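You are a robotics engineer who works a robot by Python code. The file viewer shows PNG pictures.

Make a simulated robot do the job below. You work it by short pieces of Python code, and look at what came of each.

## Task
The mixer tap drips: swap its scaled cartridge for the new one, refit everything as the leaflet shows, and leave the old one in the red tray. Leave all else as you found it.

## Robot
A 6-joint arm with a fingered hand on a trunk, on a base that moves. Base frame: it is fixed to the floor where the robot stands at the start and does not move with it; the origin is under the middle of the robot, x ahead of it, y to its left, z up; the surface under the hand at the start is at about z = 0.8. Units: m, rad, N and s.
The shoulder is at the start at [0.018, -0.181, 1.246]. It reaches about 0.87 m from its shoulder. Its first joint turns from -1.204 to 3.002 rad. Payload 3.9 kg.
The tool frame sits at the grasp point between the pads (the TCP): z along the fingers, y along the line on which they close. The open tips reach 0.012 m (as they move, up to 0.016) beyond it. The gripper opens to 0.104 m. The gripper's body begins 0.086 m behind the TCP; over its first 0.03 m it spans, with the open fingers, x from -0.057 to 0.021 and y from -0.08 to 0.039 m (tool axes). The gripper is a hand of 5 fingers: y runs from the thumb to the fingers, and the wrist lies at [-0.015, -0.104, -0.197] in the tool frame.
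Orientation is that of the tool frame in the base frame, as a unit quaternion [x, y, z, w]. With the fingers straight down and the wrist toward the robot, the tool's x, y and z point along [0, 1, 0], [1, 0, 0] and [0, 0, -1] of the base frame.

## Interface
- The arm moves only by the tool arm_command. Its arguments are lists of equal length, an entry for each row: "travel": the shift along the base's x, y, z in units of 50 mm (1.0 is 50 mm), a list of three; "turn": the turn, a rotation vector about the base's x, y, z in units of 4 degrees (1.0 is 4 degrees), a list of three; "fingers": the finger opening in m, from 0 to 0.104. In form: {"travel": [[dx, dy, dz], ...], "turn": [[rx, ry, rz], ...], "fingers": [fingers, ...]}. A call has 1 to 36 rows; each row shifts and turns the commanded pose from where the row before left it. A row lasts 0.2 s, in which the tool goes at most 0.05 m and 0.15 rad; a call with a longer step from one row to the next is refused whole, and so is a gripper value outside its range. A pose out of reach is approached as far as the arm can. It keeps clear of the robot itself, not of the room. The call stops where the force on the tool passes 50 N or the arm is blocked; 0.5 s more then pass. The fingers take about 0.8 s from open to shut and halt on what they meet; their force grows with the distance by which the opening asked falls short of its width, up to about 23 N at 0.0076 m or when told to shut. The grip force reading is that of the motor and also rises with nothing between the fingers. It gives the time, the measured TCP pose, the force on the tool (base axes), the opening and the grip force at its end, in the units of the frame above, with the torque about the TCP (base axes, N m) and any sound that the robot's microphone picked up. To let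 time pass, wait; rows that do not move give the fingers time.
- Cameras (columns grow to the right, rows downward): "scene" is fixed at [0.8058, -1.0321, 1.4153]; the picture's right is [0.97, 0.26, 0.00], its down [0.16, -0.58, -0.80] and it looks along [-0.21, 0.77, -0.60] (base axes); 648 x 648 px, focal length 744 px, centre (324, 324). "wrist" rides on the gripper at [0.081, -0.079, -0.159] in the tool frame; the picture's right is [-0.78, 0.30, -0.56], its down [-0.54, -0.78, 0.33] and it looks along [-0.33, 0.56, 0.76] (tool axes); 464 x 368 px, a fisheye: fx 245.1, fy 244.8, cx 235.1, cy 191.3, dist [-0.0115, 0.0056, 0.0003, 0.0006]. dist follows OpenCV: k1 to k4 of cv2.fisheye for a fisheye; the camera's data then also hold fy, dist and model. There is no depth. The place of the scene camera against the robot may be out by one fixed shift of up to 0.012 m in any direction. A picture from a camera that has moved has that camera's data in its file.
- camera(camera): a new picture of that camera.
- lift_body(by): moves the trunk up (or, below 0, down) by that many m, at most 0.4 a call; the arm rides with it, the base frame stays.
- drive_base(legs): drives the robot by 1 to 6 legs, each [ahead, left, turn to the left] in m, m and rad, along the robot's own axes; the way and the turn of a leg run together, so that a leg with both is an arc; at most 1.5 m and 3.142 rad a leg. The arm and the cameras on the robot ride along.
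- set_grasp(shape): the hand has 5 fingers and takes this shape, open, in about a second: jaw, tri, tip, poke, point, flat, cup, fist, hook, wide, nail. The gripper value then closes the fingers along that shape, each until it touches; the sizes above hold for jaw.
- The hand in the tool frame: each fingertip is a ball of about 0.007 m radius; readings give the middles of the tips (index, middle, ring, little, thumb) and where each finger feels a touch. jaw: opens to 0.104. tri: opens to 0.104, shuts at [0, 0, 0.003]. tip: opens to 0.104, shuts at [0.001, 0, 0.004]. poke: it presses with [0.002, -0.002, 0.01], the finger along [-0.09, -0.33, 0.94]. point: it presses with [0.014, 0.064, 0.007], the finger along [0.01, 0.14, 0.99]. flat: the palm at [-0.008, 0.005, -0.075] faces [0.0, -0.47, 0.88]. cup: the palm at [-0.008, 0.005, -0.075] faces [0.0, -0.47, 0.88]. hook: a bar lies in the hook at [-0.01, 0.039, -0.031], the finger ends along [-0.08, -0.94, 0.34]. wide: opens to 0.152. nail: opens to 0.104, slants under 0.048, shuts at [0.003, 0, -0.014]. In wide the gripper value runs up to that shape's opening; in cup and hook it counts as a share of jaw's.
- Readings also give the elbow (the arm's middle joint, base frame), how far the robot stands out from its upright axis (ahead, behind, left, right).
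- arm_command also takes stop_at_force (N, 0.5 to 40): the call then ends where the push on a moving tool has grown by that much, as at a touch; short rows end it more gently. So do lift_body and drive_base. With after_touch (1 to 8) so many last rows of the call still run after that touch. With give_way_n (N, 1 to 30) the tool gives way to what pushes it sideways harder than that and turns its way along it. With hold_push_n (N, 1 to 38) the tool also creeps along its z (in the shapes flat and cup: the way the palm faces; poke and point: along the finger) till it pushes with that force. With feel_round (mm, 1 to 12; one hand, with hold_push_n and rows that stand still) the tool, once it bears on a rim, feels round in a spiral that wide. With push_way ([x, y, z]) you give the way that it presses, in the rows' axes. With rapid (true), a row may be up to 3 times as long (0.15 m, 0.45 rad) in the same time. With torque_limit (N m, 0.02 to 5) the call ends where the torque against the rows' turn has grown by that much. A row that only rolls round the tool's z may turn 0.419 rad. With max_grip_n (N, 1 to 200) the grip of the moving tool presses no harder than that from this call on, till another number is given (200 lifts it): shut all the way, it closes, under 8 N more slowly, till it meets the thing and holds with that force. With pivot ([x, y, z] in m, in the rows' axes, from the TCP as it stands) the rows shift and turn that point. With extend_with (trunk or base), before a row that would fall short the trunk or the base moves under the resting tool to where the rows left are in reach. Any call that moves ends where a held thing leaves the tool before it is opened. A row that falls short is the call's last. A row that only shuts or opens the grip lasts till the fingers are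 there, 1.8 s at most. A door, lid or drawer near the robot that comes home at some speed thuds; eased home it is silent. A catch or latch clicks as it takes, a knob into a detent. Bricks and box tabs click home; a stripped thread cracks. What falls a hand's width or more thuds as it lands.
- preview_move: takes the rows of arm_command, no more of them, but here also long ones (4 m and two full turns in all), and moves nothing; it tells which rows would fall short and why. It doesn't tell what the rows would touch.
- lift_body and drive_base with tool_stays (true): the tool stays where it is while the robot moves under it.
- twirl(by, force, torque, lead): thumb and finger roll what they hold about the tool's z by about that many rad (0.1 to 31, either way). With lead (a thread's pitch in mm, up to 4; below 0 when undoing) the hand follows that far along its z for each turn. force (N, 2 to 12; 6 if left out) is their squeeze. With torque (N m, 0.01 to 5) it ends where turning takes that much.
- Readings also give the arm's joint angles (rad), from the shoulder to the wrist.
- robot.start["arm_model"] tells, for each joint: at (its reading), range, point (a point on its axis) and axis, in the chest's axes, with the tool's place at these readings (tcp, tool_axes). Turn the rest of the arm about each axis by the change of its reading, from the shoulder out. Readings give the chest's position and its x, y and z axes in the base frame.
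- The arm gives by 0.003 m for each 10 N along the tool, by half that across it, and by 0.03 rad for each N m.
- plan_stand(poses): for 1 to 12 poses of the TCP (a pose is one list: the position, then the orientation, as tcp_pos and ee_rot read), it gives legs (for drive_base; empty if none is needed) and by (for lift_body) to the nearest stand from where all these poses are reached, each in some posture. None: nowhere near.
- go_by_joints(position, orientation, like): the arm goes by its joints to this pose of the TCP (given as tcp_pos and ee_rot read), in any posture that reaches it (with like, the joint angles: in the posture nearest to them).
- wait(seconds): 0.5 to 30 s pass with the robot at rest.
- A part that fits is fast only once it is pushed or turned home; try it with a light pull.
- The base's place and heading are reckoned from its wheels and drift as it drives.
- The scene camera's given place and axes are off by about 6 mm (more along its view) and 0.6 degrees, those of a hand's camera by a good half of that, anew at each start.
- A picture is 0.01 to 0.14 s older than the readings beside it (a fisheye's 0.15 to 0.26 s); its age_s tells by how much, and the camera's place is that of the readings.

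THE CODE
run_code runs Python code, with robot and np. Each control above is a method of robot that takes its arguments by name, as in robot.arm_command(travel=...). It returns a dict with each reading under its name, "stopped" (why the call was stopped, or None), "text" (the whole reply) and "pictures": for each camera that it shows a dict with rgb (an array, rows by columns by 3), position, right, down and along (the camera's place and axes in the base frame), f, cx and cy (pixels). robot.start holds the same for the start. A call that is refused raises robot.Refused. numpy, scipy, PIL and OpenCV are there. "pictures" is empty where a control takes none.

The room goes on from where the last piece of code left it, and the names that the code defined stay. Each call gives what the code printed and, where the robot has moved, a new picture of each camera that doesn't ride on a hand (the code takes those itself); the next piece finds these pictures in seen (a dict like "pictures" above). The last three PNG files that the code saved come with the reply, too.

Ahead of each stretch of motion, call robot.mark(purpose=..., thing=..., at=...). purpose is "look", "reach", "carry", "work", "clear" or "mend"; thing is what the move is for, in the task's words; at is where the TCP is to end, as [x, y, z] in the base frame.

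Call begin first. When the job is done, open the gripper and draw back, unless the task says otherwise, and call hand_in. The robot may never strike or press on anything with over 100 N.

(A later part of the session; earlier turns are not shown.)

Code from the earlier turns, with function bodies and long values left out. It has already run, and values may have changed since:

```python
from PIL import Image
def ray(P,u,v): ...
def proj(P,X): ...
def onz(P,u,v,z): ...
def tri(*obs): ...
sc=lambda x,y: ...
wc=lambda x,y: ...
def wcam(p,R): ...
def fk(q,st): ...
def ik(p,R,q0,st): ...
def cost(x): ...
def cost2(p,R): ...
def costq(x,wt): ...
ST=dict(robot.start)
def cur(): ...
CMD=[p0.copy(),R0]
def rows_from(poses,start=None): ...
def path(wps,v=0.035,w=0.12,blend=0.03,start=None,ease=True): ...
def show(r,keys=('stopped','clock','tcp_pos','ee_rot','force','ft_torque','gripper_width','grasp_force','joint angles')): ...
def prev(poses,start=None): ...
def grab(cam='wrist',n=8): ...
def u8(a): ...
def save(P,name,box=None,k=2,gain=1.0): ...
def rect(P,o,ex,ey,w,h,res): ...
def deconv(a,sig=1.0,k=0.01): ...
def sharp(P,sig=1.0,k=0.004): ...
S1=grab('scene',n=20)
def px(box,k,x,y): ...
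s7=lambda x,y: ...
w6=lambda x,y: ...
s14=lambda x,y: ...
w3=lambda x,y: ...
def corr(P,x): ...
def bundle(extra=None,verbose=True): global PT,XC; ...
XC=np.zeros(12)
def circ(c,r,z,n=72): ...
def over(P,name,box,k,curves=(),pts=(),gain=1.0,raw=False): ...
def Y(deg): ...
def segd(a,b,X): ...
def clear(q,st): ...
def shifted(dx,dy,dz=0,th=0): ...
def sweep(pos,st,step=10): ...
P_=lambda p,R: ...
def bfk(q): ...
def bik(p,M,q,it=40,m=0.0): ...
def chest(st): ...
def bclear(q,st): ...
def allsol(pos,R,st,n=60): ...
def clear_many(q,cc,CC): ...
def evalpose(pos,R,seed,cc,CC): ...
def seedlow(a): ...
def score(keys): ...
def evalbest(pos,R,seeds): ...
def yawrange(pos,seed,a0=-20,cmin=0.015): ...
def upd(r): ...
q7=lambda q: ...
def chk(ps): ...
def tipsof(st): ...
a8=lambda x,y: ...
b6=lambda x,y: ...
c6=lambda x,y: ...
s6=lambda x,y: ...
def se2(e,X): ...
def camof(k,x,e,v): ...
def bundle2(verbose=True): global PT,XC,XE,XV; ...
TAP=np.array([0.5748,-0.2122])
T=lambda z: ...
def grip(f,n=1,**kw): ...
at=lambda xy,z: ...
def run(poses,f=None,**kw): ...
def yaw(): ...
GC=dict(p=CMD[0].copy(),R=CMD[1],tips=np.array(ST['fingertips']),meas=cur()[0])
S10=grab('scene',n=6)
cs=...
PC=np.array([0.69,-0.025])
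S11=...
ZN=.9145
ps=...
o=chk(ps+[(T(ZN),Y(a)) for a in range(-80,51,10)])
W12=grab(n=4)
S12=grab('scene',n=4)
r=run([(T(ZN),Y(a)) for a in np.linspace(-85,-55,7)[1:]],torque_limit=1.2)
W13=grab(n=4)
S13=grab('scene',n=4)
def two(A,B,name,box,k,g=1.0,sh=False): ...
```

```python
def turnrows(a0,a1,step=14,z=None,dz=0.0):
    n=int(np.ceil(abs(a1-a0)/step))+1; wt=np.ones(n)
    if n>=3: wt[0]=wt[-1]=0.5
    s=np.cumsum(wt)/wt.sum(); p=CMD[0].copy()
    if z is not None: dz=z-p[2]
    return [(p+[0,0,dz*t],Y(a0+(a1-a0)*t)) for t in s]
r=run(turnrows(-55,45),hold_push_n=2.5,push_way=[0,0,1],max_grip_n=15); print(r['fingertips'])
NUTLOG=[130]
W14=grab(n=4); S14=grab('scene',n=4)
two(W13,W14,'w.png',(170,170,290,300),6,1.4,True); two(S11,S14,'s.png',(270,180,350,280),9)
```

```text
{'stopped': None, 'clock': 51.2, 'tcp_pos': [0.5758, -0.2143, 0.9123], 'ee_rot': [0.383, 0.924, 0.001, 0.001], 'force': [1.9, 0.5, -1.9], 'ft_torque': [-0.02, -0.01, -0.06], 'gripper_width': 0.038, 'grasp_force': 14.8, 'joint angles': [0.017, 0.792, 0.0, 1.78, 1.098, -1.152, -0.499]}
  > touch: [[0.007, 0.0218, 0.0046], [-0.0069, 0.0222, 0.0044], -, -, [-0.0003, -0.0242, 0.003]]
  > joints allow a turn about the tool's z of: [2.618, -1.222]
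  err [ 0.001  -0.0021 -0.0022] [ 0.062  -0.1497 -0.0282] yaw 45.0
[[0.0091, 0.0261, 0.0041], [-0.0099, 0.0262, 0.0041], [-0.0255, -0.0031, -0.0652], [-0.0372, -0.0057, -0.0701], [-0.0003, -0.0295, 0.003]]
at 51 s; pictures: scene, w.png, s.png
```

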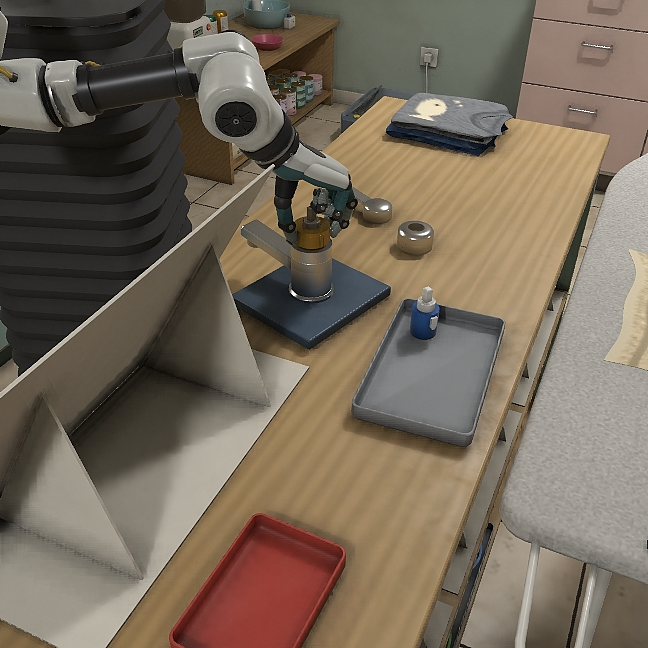

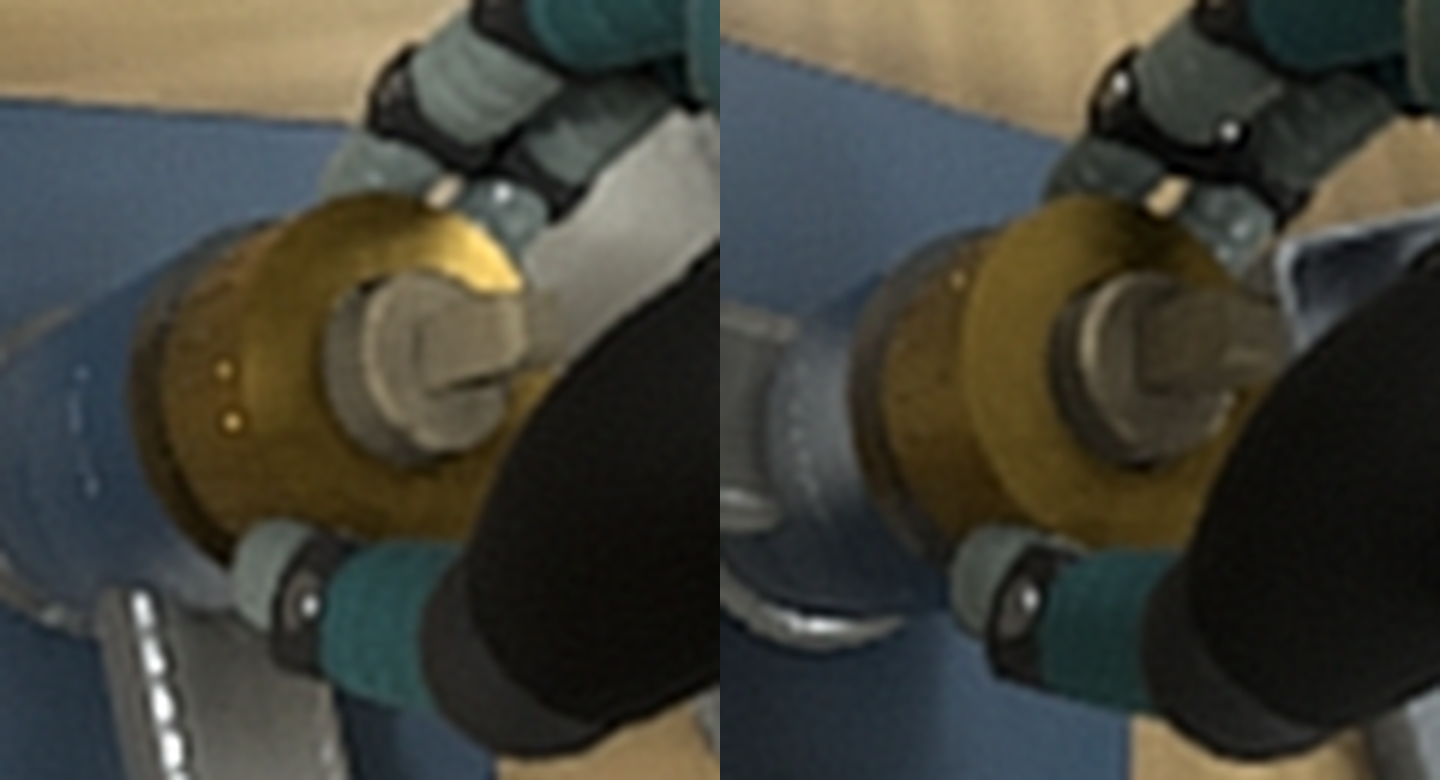

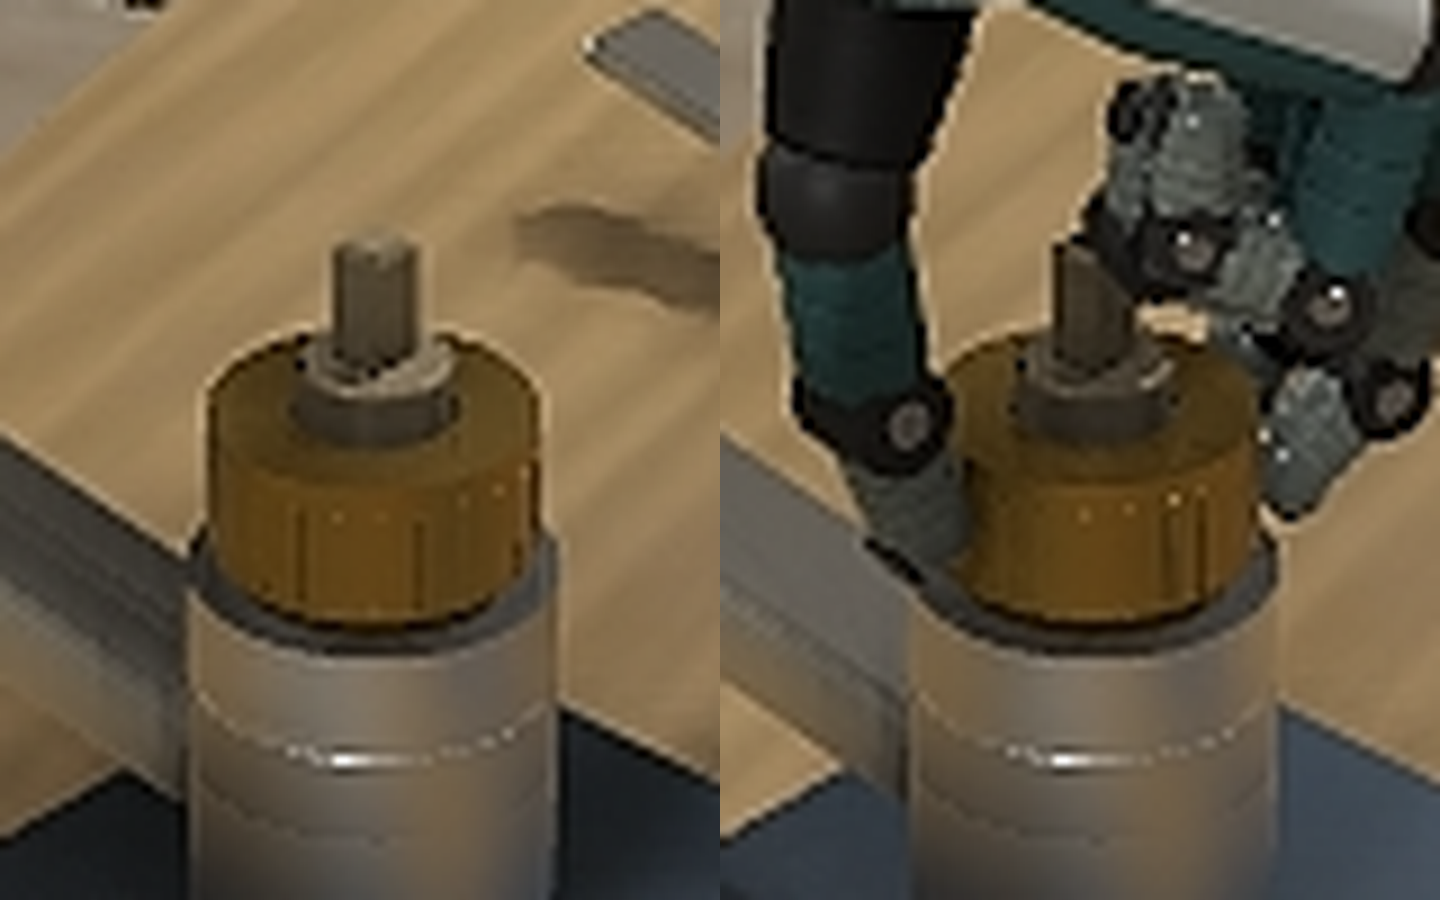

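```python
def rewind(a0,a1,z,g=15,op=0.062):
    rows=[(CMD[0].copy(),CMD[1])]+turnrows(a0,a1,step=20,z=z); rows.append(rows[-1])
    return run(rows,f=[op]*(len(rows)-1)+[0.0],max_grip_n=g)
def undo_stroke(z):
    rewind(45,-85,z); z0=cur()[0][2]
    r=run(turnrows(-85,45),hold_push_n=2.5,push_way=[0,0,1]); NUTLOG.append(130)
    print('== rise',cur()[0][2]-z0,'total',sum(NUTLOG)); return cur()[0][2]-z0
for i in range(2):
    d=undo_stroke(.9155+0.0005*i)
    if d>0.004: break
W15=grab(n=4); S15=grab('scene',n=4)
two(W14,W15,'w.png',(170,170,290,300),6,1.4,True); two(S11,S15,'s.png',(270,180,350,280),9)
```

```text
{'stopped': None, 'clock': 55.7, 'tcp_pos': [0.5752, -0.2124, 0.9173], 'ee_rot': [0.999, 0.043, -0.002, -0.001], 'force': [0.4, 0.0, 0.3], 'ft_torque': [-0.07, -0.01, 0.0], 'gripper_width': 0.0386, 'grasp_force': 15.6, 'joint angles': [0.314, 0.124, 0.0, 1.52, -0.546, -1.831, 1.478]}
  > touch: [[0.009, 0.0219, 0.0033], [-0.0067, 0.0218, 0.0034], -, -, [0.0004, -0.0241, 0.0033]]
  > joints allow a turn about the tool's z of: [0.349, -3.316]
  err [ 0.0004 -0.0002  0.0018] [ 0.1045  0.234  -0.0707] yaw -85.1
{'stopped': None, 'clock': 58.4, 'tcp_pos': [0.5747, -0.2125, 0.919], 'ee_rot': [0.383, 0.924, -0.002, -0.001], 'force': [-0.3, 0.6, -1.8], 'ft_torque': [-0.03, -0.01, -0.06], 'gripper_width': 0.039, 'grasp_force': 14.8, 'joint angles': [0.019, 0.803, 0.0, 1.792, 1.1, -1.161, -0.48]}
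  > touch: [[0.0077, 0.0224, 0.004], [-0.0069, 0.0223, 0.0044], -, -, [0.0019, -0.0241, 0.0029]]
  > joints allow a turn about the tool's z of: [2.618, -1.047]
  err [-0.0001 -0.0003  0.0035] [-0.1678  0.1935 -0.0282] yaw 45.0
== rise 0.0017000000000000348 total 260
{'stopped': None, 'clock': 63.1, 'tcp_pos': [0.5737, -0.2117, 0.917], 'ee_rot': [0.999, 0.044, 0.0, -0.002], 'force': [0.0, -0.2, -0.2], 'ft_torque': [0.0, 0.0, -0.04], 'gripper_width': 0.0391, 'grasp_force': 10.2, 'joint angles': [0.312, 0.122, 0.0, 1.518, -0.546, -1.827, 1.478]}
  > touch: [[0.0073, 0.0221, 0.0047], [-0.008, 0.0218, 0.004], -, -, [-0.0006, -0.0239, 0.0033]]
  > joints allow a turn about the tool's z of: [0.349, -3.316]
  err [-0.0011  0.0005  0.001 ] [0.229  0.01   0.0438] yaw -85.0
{'stopped': None, 'clock': 65.8, 'tcp_pos': [0.5743, -0.2121, 0.9186], 'ee_rot': [0.384, 0.923, 0.0, -0.001], 'force': [-0.4, 1.3, -5.2], 'ft_torque': [0.01, 0.01, 0.0], 'gripper_width': 0.0378, 'grasp_force': 15.1, 'joint angles': [0.016, 0.805, 0.0, 1.796, 1.103, -1.157, -0.48]}
  > touch: [[0.0076, 0.0221, 0.0038], [-0.0086, 0.0218, 0.0042], -, -, [-0.0007, -0.0242, 0.0029]]
  > joints allow a turn about the tool's z of: [2.618, -1.047]
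  err [-0.0005  0.0001  0.0026] [ 0.0439  0.1059 -0.178 ] yaw 44.8
== rise 0.0015999999999999348 total 390
at 66 s; pictures: scene, w.png, s.png
```

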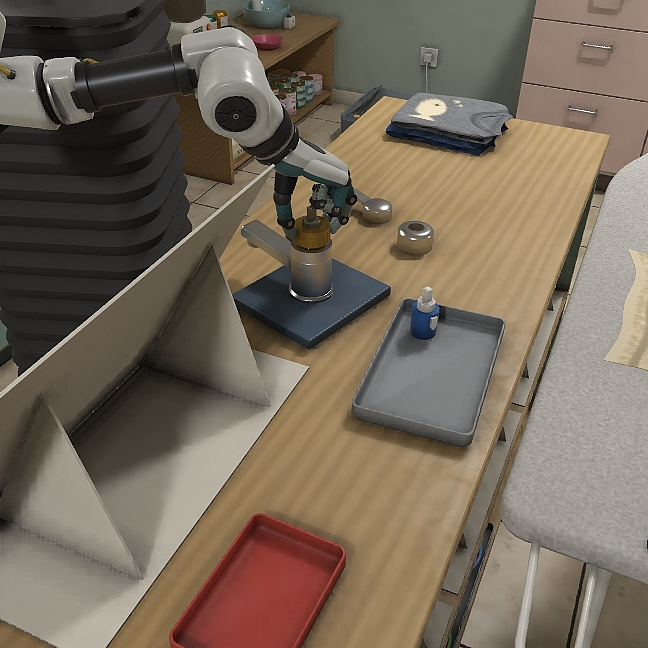

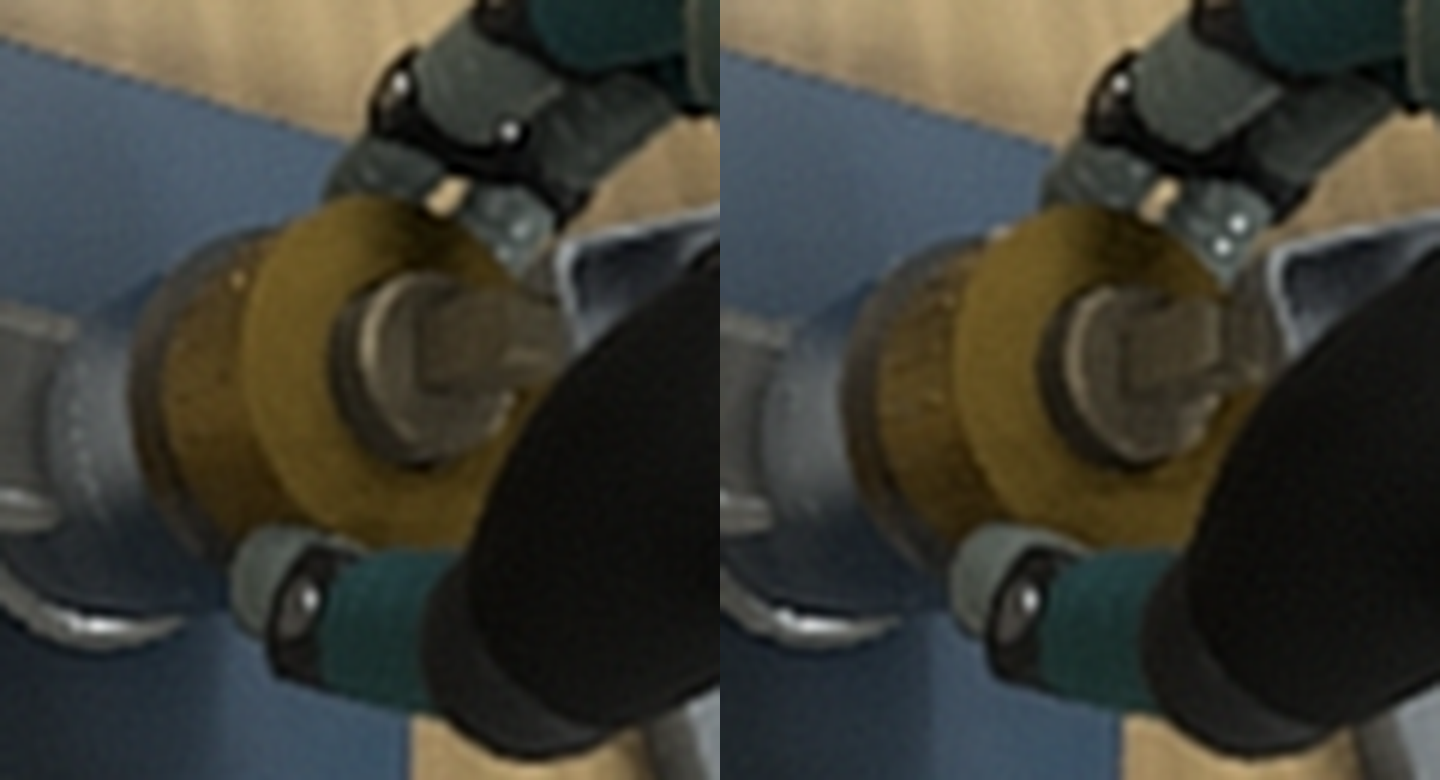

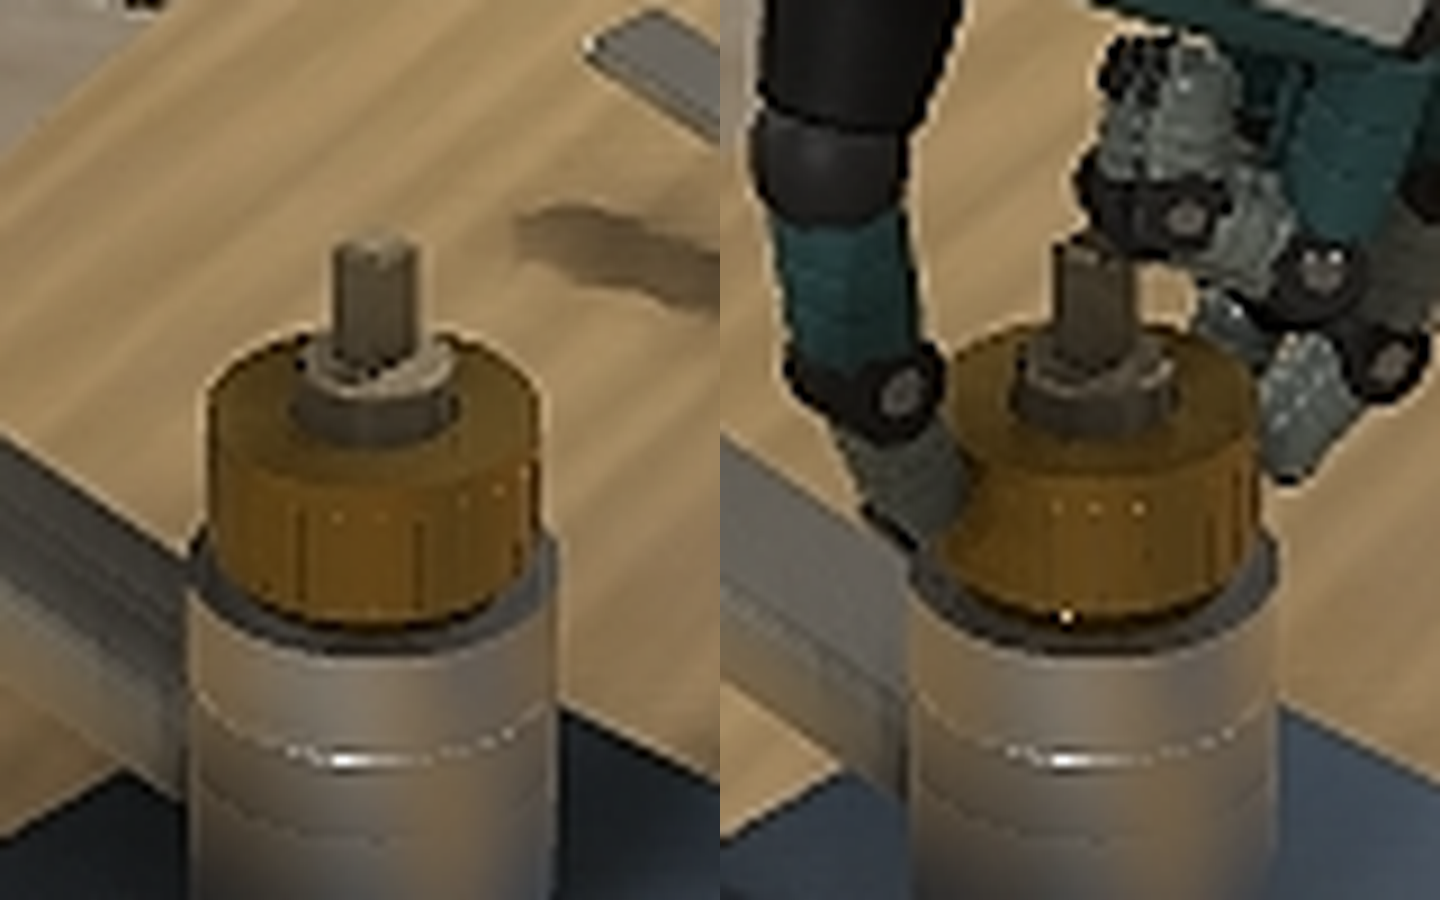

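```python
for i in range(3):
    d=undo_stroke(.916+0.0005*i)
    if d>0.004 or ST['stopped']: break
W15=grab(n=4); S15=grab('scene',n=4)
two(W14,W15,'w.png',(170,170,290,300),6,1.4,True); two(S11,S15,'s.png',(270,160,350,280),9)
```

```text
{'stopped': None, 'clock': 70.2, 'tcp_pos': [0.5755, -0.2127, 0.9183], 'ee_rot': [0.999, 0.044, -0.002, -0.001], 'force': [-0.2, 0.0, -0.1], 'ft_torque': [-0.02, 0.02, 0.03], 'gripper_width': 0.0417, 'grasp_force': 15.2, 'joint angles': [0.316, 0.124, 0.0, 1.52, -0.546, -1.831, 1.473]}
  > touch: [[0.0067, 0.0212, 0.0038], [-0.0082, 0.0233, 0.0037], -, -, [-0.001, -0.0234, 0.0021]]
  > joints allow a turn about the tool's z of: [0.349, -3.316]
  err [ 0.0007 -0.0005  0.0023] [0.1045 0.234  0.0438] yaw -85.0
{'stopped': None, 'clock': 72.8, 'tcp_pos': [0.5751, -0.2119, 0.9207], 'ee_rot': [0.382, 0.924, -0.001, 0.0], 'force': [-0.2, 2.8, -5.3], 'ft_torque': [-0.01, 0.03, -0.06], 'gripper_width': 0.039, 'grasp_force': 15.2, 'joint angles': [0.019, 0.808, 0.0, 1.798, 1.105, -1.164, -0.478]}
  > touch: [[0.0069, 0.0218, 0.0043], [-0.0079, 0.0228, 0.0043], -, -, [0.0011, -0.0239, 0.0027]]
  > joints allow a turn about the tool's z of: [2.618, -1.047]
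  err [0.0003 0.0003 0.0047] [-0.1059  0.0439  0.0776] yaw 45.1
== rise 0.0023999999999999577 total 520
{'stopped': None, 'clock': 77.5, 'tcp_pos': [0.5765, -0.2125, 0.9183], 'ee_rot': [0.999, 0.045, -0.001, -0.002], 'force': [0.6, -1.9, -1.0], 'ft_torque': [-0.02, 0.0, 0.05], 'gripper_width': 0.0378, 'grasp_force': 14.9, 'joint angles': [0.316, 0.124, 0.0, 1.525, -0.546, -1.834, 1.471]}
  > touch: [[0.0075, 0.0219, 0.0038], [-0.0072, 0.0217, 0.0045], -, -, [-0.0002, -0.0239, 0.003]]
  > joints allow a turn about the tool's z of: [0.349, -3.316]
  err [ 0.0017 -0.0003  0.0018] [0.224  0.1245 0.1583] yaw -84.8
{'stopped': None, 'clock': 80.2, 'tcp_pos': [0.5755, -0.211, 0.9209], 'ee_rot': [0.381, 0.924, -0.002, -0.001], 'force': [2.0, 0.0, -2.3], 'ft_torque': [0.03, -0.05, -0.06], 'gripper_width': 0.0386, 'grasp_force': 14.8, 'joint angles': [0.017, 0.81, 0.0, 1.799, 1.105, -1.164, -0.476]}
  > touch: [[0.0075, 0.0223, 0.0039], [-0.0065, 0.0224, 0.0035], -, -, [0.0001, -0.0231, 0.0031]]
  > joints allow a turn about the tool's z of: [2.618, -1.047]
  err [0.0007 0.0012 0.0044] [-0.168   0.1937  0.1836] yaw 45.2
== rise 0.0026000000000000467 total 650
{'stopped': None, 'clock': 84.9, 'tcp_pos': [0.5752, -0.2119, 0.9199], 'ee_rot': [0.999, 0.044, -0.002, -0.002], 'force': [0.4, -0.6, 0.5], 'ft_torque': [-0.01, 0.0, -0.02], 'gripper_width': 0.0391, 'grasp_force': 10.7, 'joint angles': [0.318, 0.124, 0.0, 1.52, -0.546, -1.833, 1.473]}
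  > touch: [[0.0086, 0.0212, 0.0042], [-0.0082, 0.0216, 0.0037], -, -, [-0.0004, -0.0239, 0.0023]]
  > joints allow a turn about the tool's z of: [0.349, -3.316]
  err [0.0004 0.0003 0.0029] [0.219  0.239  0.0438] yaw -85.0
{'stopped': None, 'clock': 87.5, 'tcp_pos': [0.5753, -0.2121, 0.9196], 'ee_rot': [0.382, 0.924, -0.001, -0.001], 'force': [-0.1, 2.2, -3.0], 'ft_torque': [-0.02, 0.0, -0.03], 'gripper_width': 0.0384, 'grasp_force': 15.0, 'joint angles': [0.019, 0.806, 0.0, 1.796, 1.101, -1.164, -0.478]}
  > touch: [[0.0076, 0.0222, 0.0041], [-0.0082, 0.0228, 0.0038], -, -, [0.0, -0.0233, 0.0023]]
  > joints allow a turn about the tool's z of: [2.618, -1.047]
  err [0.0005 0.0001 0.0026] [-0.062   0.1497  0.0776] yaw 45.1
== rise -0.000300000000000078 total 780
at 88 s; pictures: scene, w.png, s.png
```

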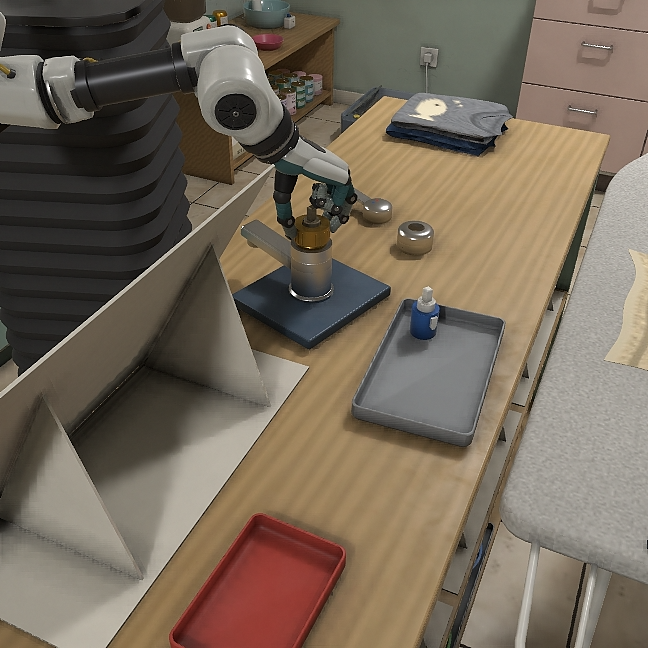

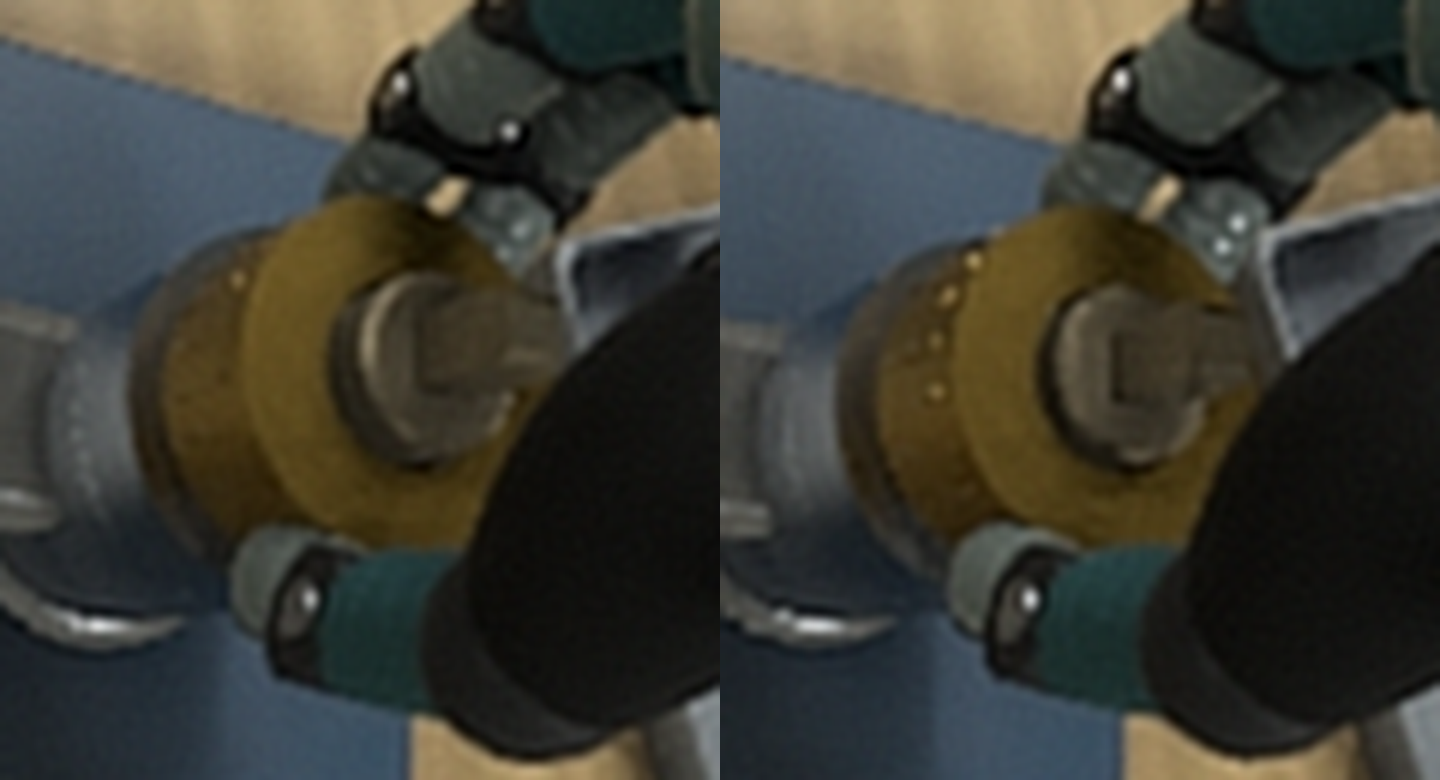

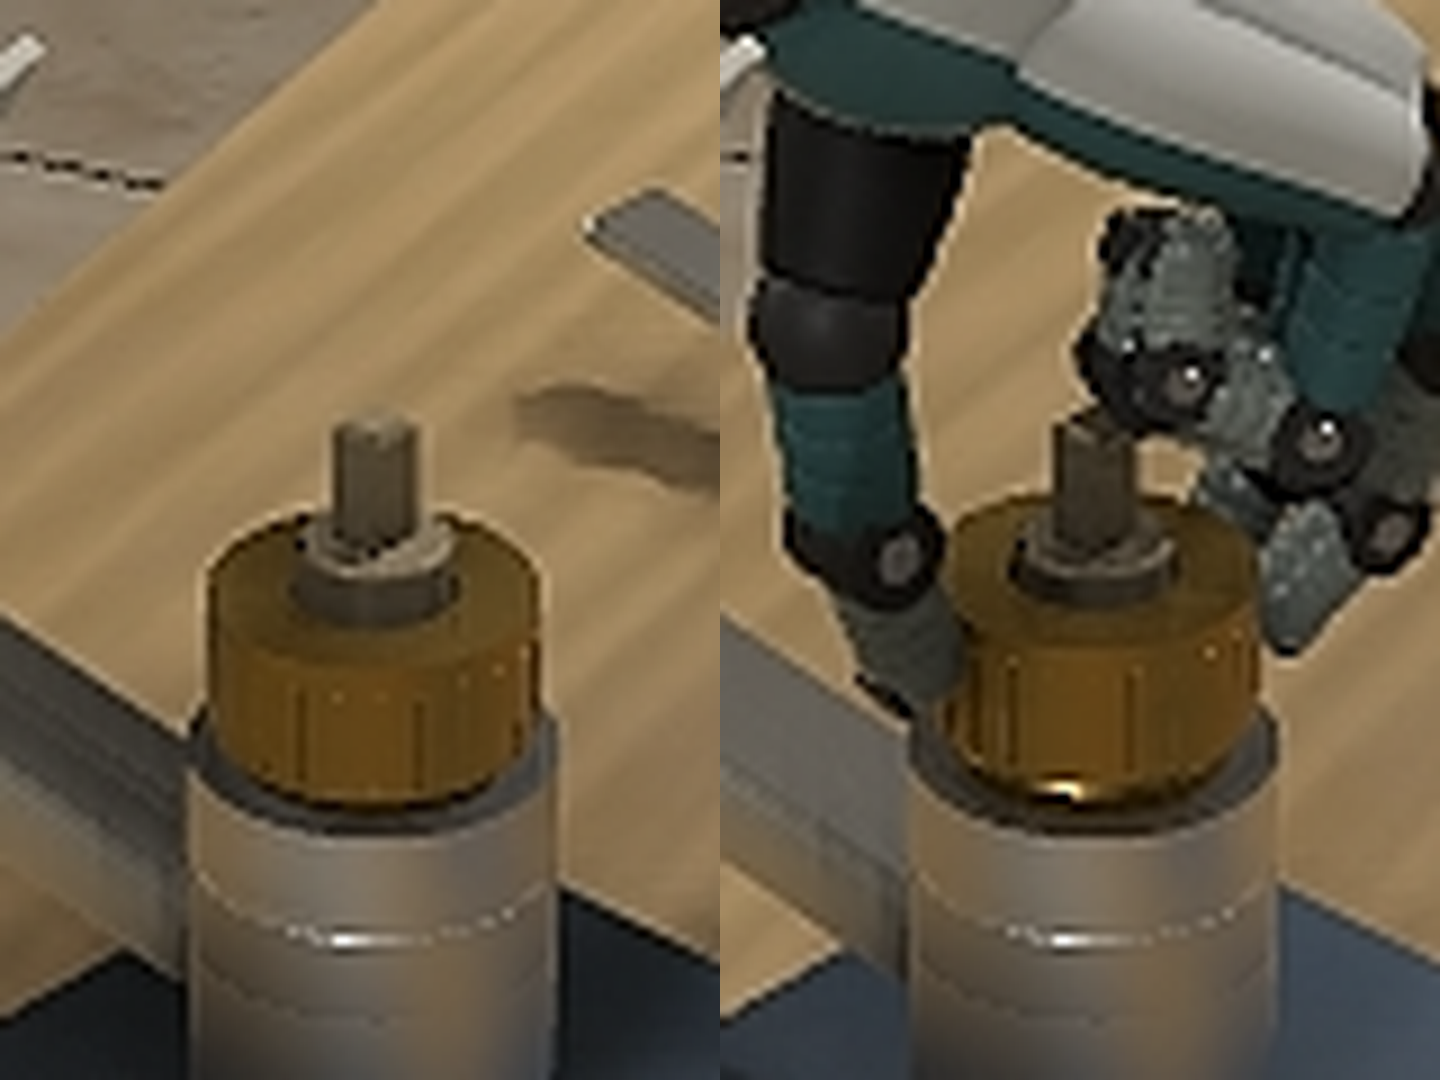

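```python
def nuth(P):
    # height of the nut's front top edge (dark top face to bright side) in scene rows
    a=P['rgb'][225:245,309:316,0].mean(1); g=np.diff(a); i=np.argmax(g[2:14])+2
    w=np.clip(g[i-1:i+2],0,None); v=225+0.5+i+(w[2]-w[0])/w.sum(); return v
v0=nuth(S11); print(v0,nuth(S14),nuth(S15))
mmpx=(proj(corr(S1,XC),[TAP[0]+.0065,TAP[1]-.023,.921])-proj(corr(S1,XC),[TAP[0]+.0065,TAP[1]-.023,.922]))[1]; print(mmpx)
import io,contextlib
for i in range(3):
    with contextlib.redirect_stdout(io.StringIO()) as buf: d=undo_stroke(.9165+0.0005*i)
    S15=grab('scene',n=3); print(sum(NUTLOG),'rise',round(d,4),'nut up mm',round((v0-nuth(S15))/mmpx,2),ST['tcp_pos'],ST['force'],ST['ft_torque'],ST['stopped'],[l for l in buf.getvalue().split('\n') if 'heard' in l])
    if d>0.004 or ST['stopped']: break
W15=grab(n=4)
two(W14,W15,'w.png',(170,170,290,300),6,1.4,True); two(S11,S15,'s.png',(270,160,350,280),9)
```

```text
229.53076905198395 233.5 231.60350055992603
0.6862427228611807
910 rise 0.002 nut up mm -2.87 [0.5748, -0.2109, 0.9211] [1.2, 3.5, -0.6] [-0.02, 0.0, -0.05] None []
1040 rise 0.0011 nut up mm -2.14 [0.574, -0.2116, 0.9182] [1.7, 1.8, -2.0] [0.02, -0.02, -0.04] None []
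1170 rise 0.0065 nut up mm 4.26 [0.5746, -0.2109, 0.9263] [0.2, 0.6, -0.5] [0.0, 0.01, -0.02] None []
at 108 s; pictures: scene, w.png, s.png
```

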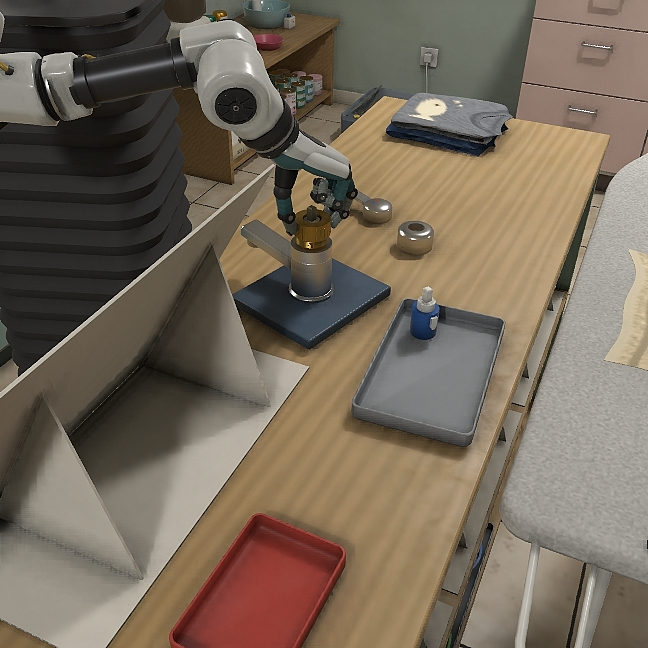

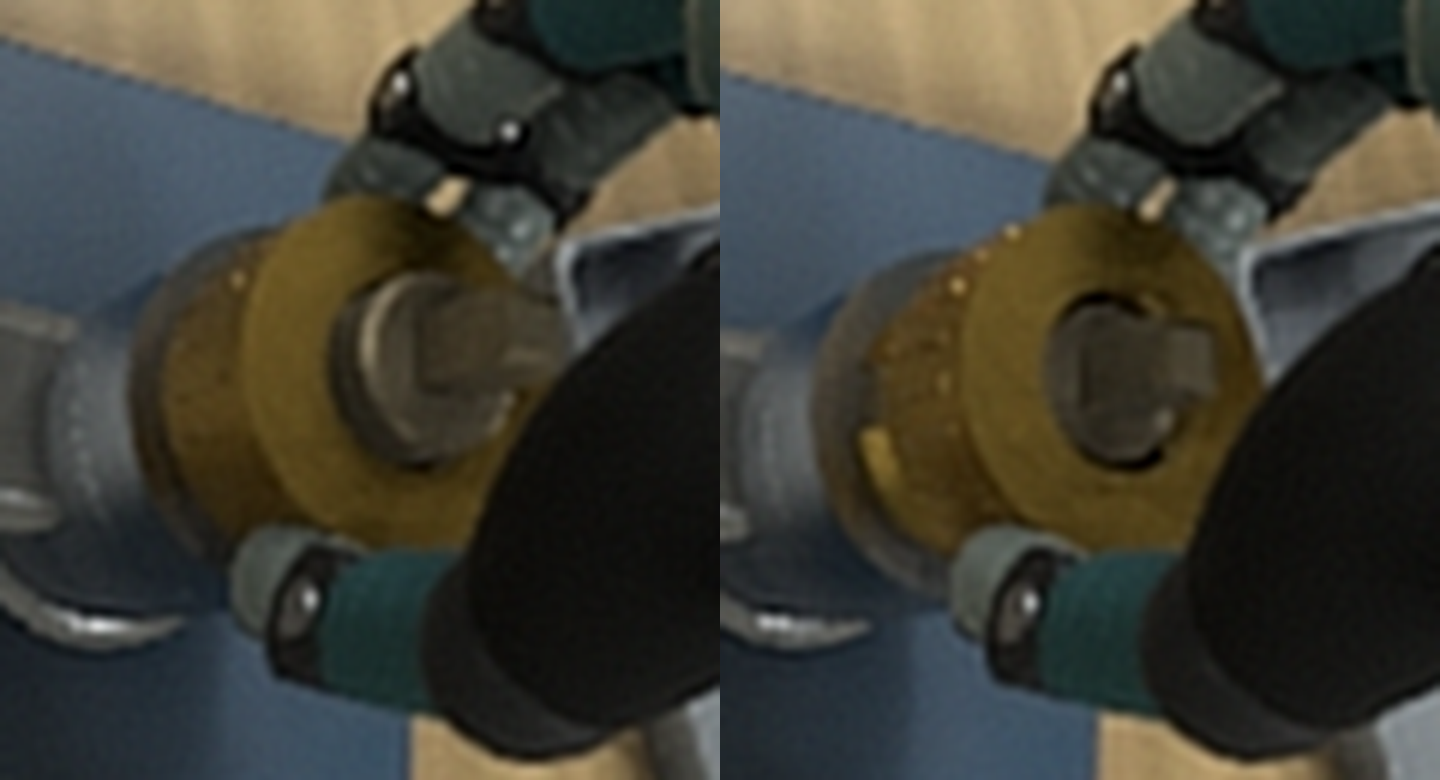

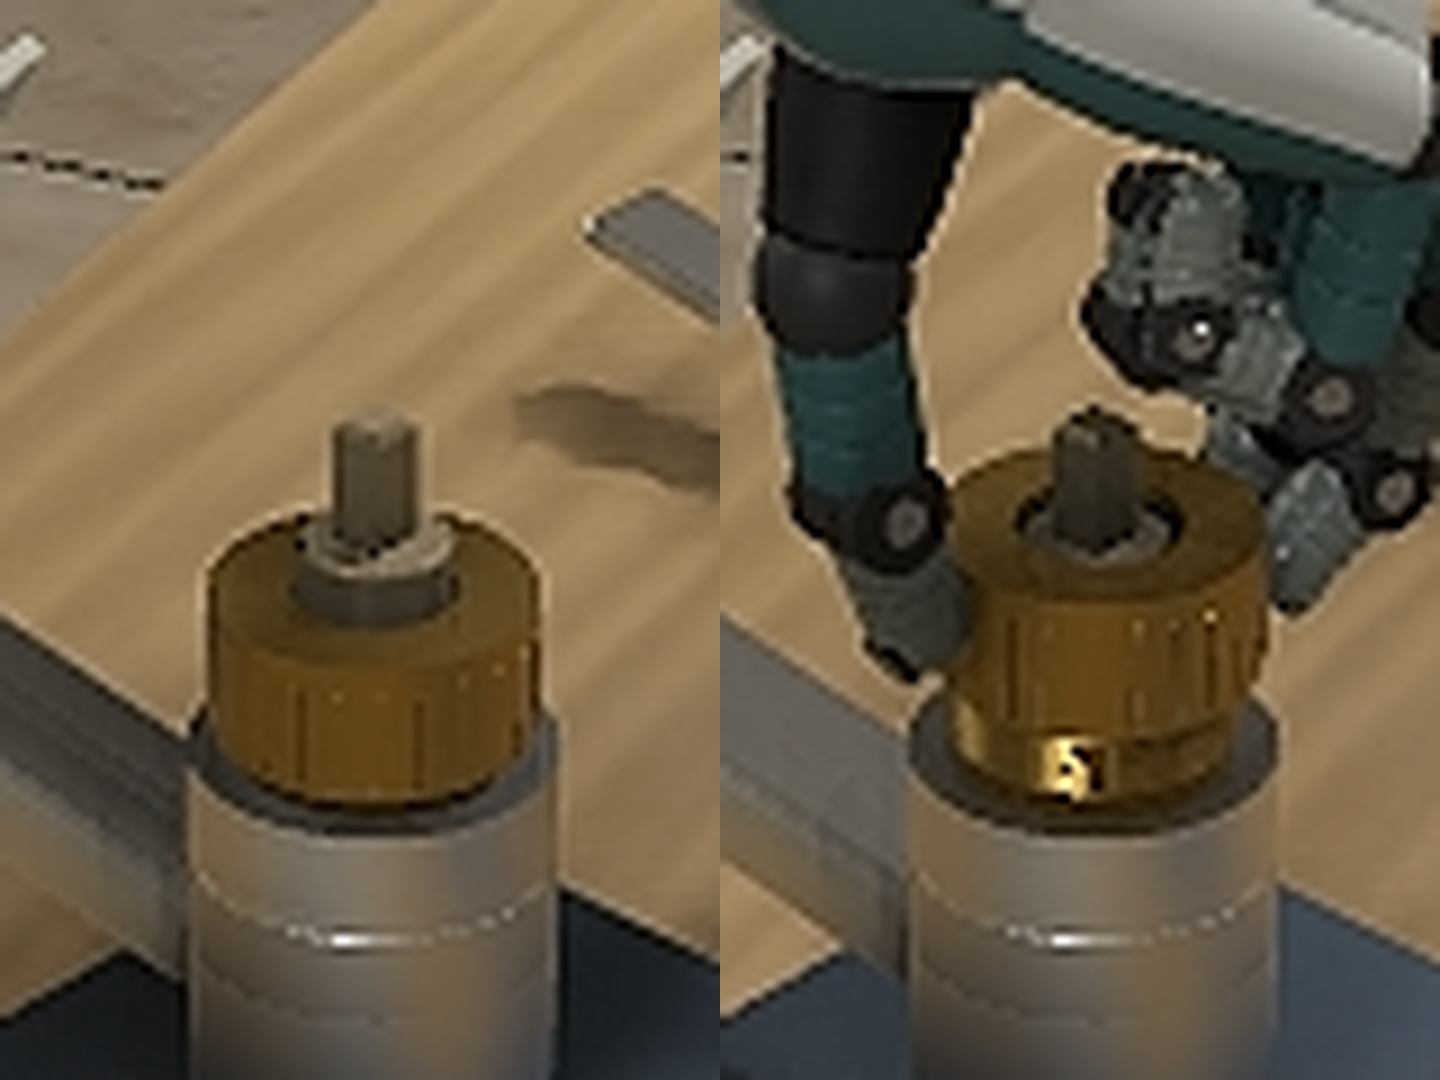

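```python
GN=dict(free_z=cur()[0][2],tips=np.array(ST['fingertips'])); W16=W15; S16=S15; ST16=dict(ST)
PN=np.array([0.585,-0.048])
robot.mark(purpose='carry',thing='brass nut',at=at(PN,.82).tolist())
ps=path([(T(.982),Y(45))],v=0.018); chk(ps)
r=run(ps)
W17=grab(n=6); S17=grab('scene',n=6); ST17=dict(ST); save(sharp(W17,1,.02),'w.png',box=(130,170,290,310),k=7,gain=1.4); save(S17,'s.png',box=(270,150,350,280),k=10)
```

```text
chk: rows 5 max err 0.0000 min clear 0.038 min margin 0.61 end q [ 0.02  0.97  1.9   1.22 -1.16 -0.36]
{'stopped': None, 'clock': 109.8, 'tcp_pos': [0.5742, -0.2135, 0.9825], 'ee_rot': [0.382, 0.924, 0.0, 0.001], 'force': [-0.7, 0.3, -0.2], 'ft_torque': [0.03, 0.03, -0.03], 'gripper_width': 0.0388, 'grasp_force': 14.4, 'joint angles': [0.016, 0.97, 0.0, 1.915, 1.204, -1.162, -0.344]}
  > touch: [[0.0082, 0.0226, 0.0042], [-0.0078, 0.0225, 0.0044], -, -, [-0.0001, -0.0241, 0.0033]]
  > joints allow a turn about the tool's z of: [2.269, -1.047]
  err [-0.0006 -0.0013  0.0005] [-0.0439 -0.1059  0.0776] yaw 45.1
at 110 s; pictures: scene, w.png, s.png
```

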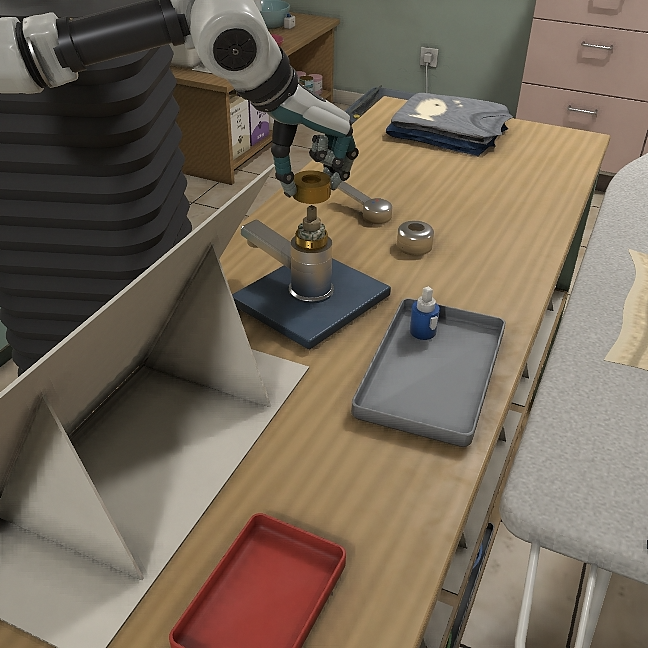

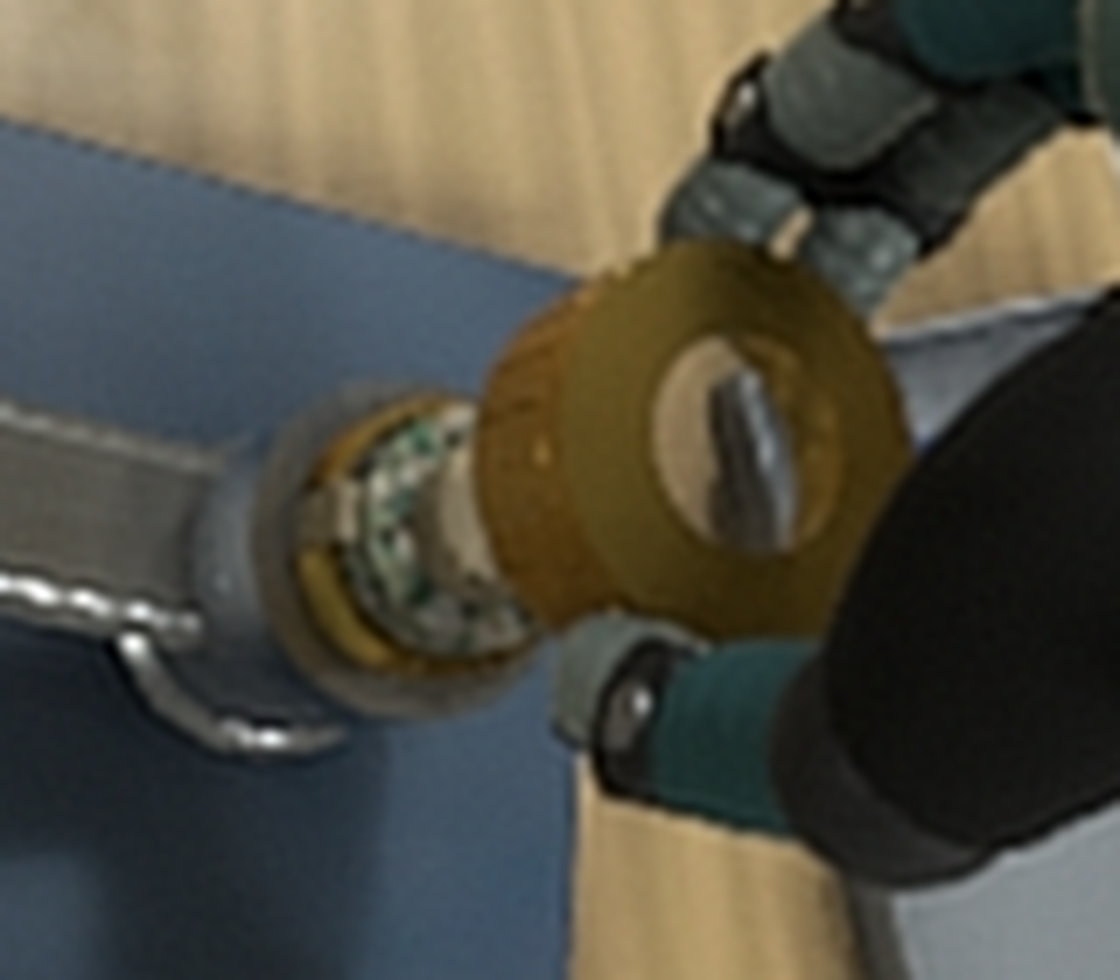

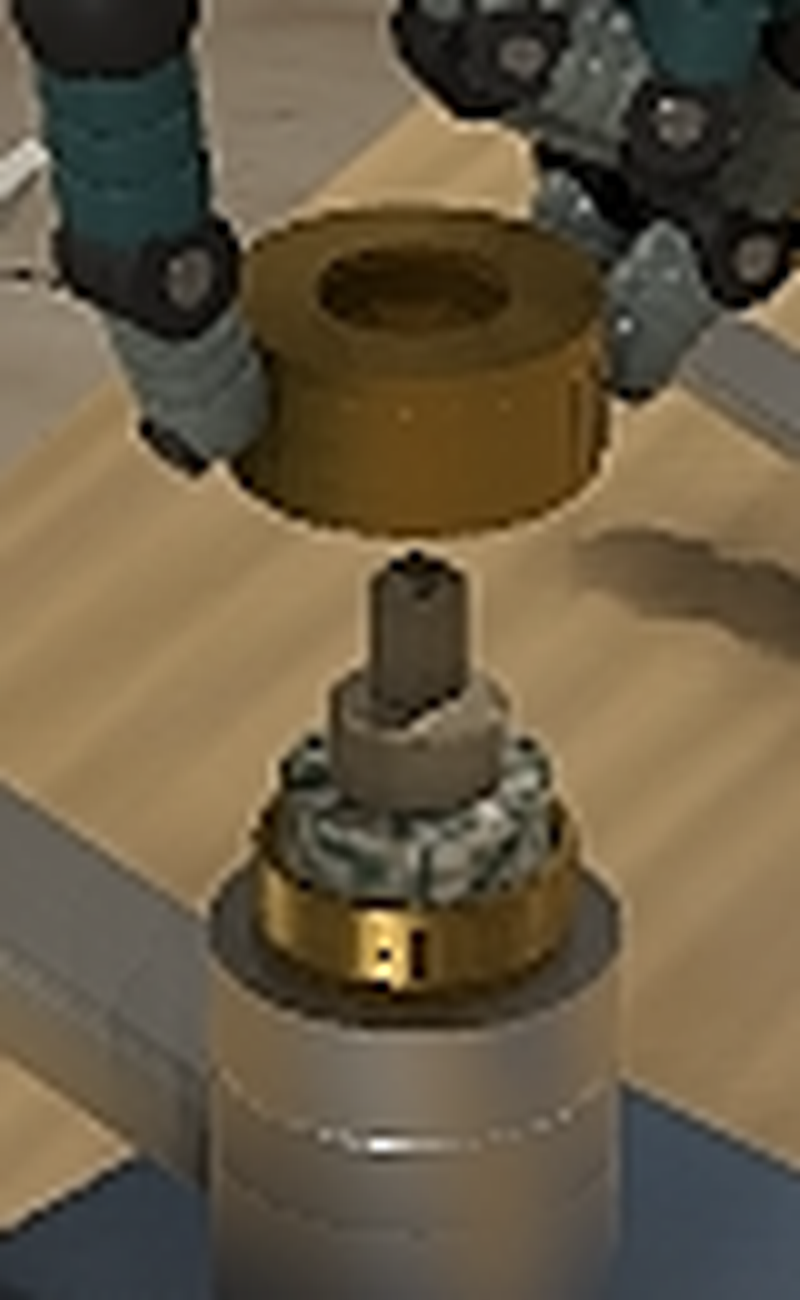

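```python
ps=path([(np.array([.578,-.15,.978]),Y(45)),(at(PN,.91),Y(45)),(at(PN,.831),Y(45))],v=0.04); chk(ps); r=prev(ps)
if 'every row' in r['text']:
    r=run(ps)
    r=run([(at(PN,z),Y(45)) for z in np.arange(.828,.8115,-.002)],stop_at_force=3); print(r['fingertips'])
    W18=grab(n=4); S18=grab('scene',n=6); ST18=dict(ST); save(S18,'s.png',box=(270,160,410,290),k=8)
```

```text
chk: rows 8 max err 0.0000 min clear 0.070 min margin 0.55 end q [ 0.15  0.16  1.63  0.53 -1.24 -0.62]
every row is in reach
fingertips at the last pose, as now bent (base frame): [[0.598, -0.023, 0.827], [0.61, -0.035, 0.827], [0.601, -0.068, 0.897], [0.608, -0.077, 0.901], [0.565, -0.068, 0.828]]
{'stopped': None, 'clock': 112.0, 'tcp_pos': [0.5837, -0.0468, 0.8326], 'ee_rot': [0.382, 0.924, -0.001, 0.001], 'force': [0.5, -0.2, 0.2], 'ft_torque': [-0.02, 0.0, 0.01], 'gripper_width': 0.0388, 'grasp_force': 15.0, 'joint angles': [0.15, 0.157, 0.0, 1.644, 0.52, -1.251, -0.616]}
  > touch: [[0.0078, 0.0217, 0.004], [-0.0081, 0.0219, 0.0043], -, -, [0.0, -0.0233, 0.0036]]
  > joints allow a turn about the tool's z of: [0.698, -1.92]
  err [-0.0013  0.0012  0.0016] [-0.1497 -0.062   0.0776] yaw 45.1
{'stopped': "stopped in row 9: the force on the tool changed by as much as was asked; the commanded pose now lies on the row's line, as far along as the tool got", 'clock': 114.5, 'tcp_pos': [0.5863, -0.0473, 0.8176], 'ee_rot': [0.382, 0.924, 0.0, 0.002], 'force': [0.8, 0.0, 0.2], 'ft_torque': [0.02, -0.02, 0.01], 'gripper_width': 0.0388, 'grasp_force': 15.3, 'joint angles': [0.155, 0.152, 0.0, 1.588, 0.524, -1.208, -0.644]}
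  > touch: [[0.0082, 0.0218, 0.0037], [-0.0072, 0.0225, 0.004], -, -, [-0.0005, -0.0242, 0.0024]]
  > joints allow a turn about the tool's z of: [0.698, -1.745]
  > stopped in row 9: the force on the tool changed by as much as was asked; the commanded pose now lies on the row's line, as far along as the tool got
  err [0.0013 0.0007 0.0056] [-0.0877 -0.2118  0.0776] yaw 45.1
[[0.0092, 0.0263, 0.0042], [-0.0084, 0.0268, 0.0037], [-0.0251, -0.0042, -0.066], [-0.0368, -0.0046, -0.07], [0.0007, -0.0295, 0.0032]]
at 114 s; pictures: scene, s.png
```

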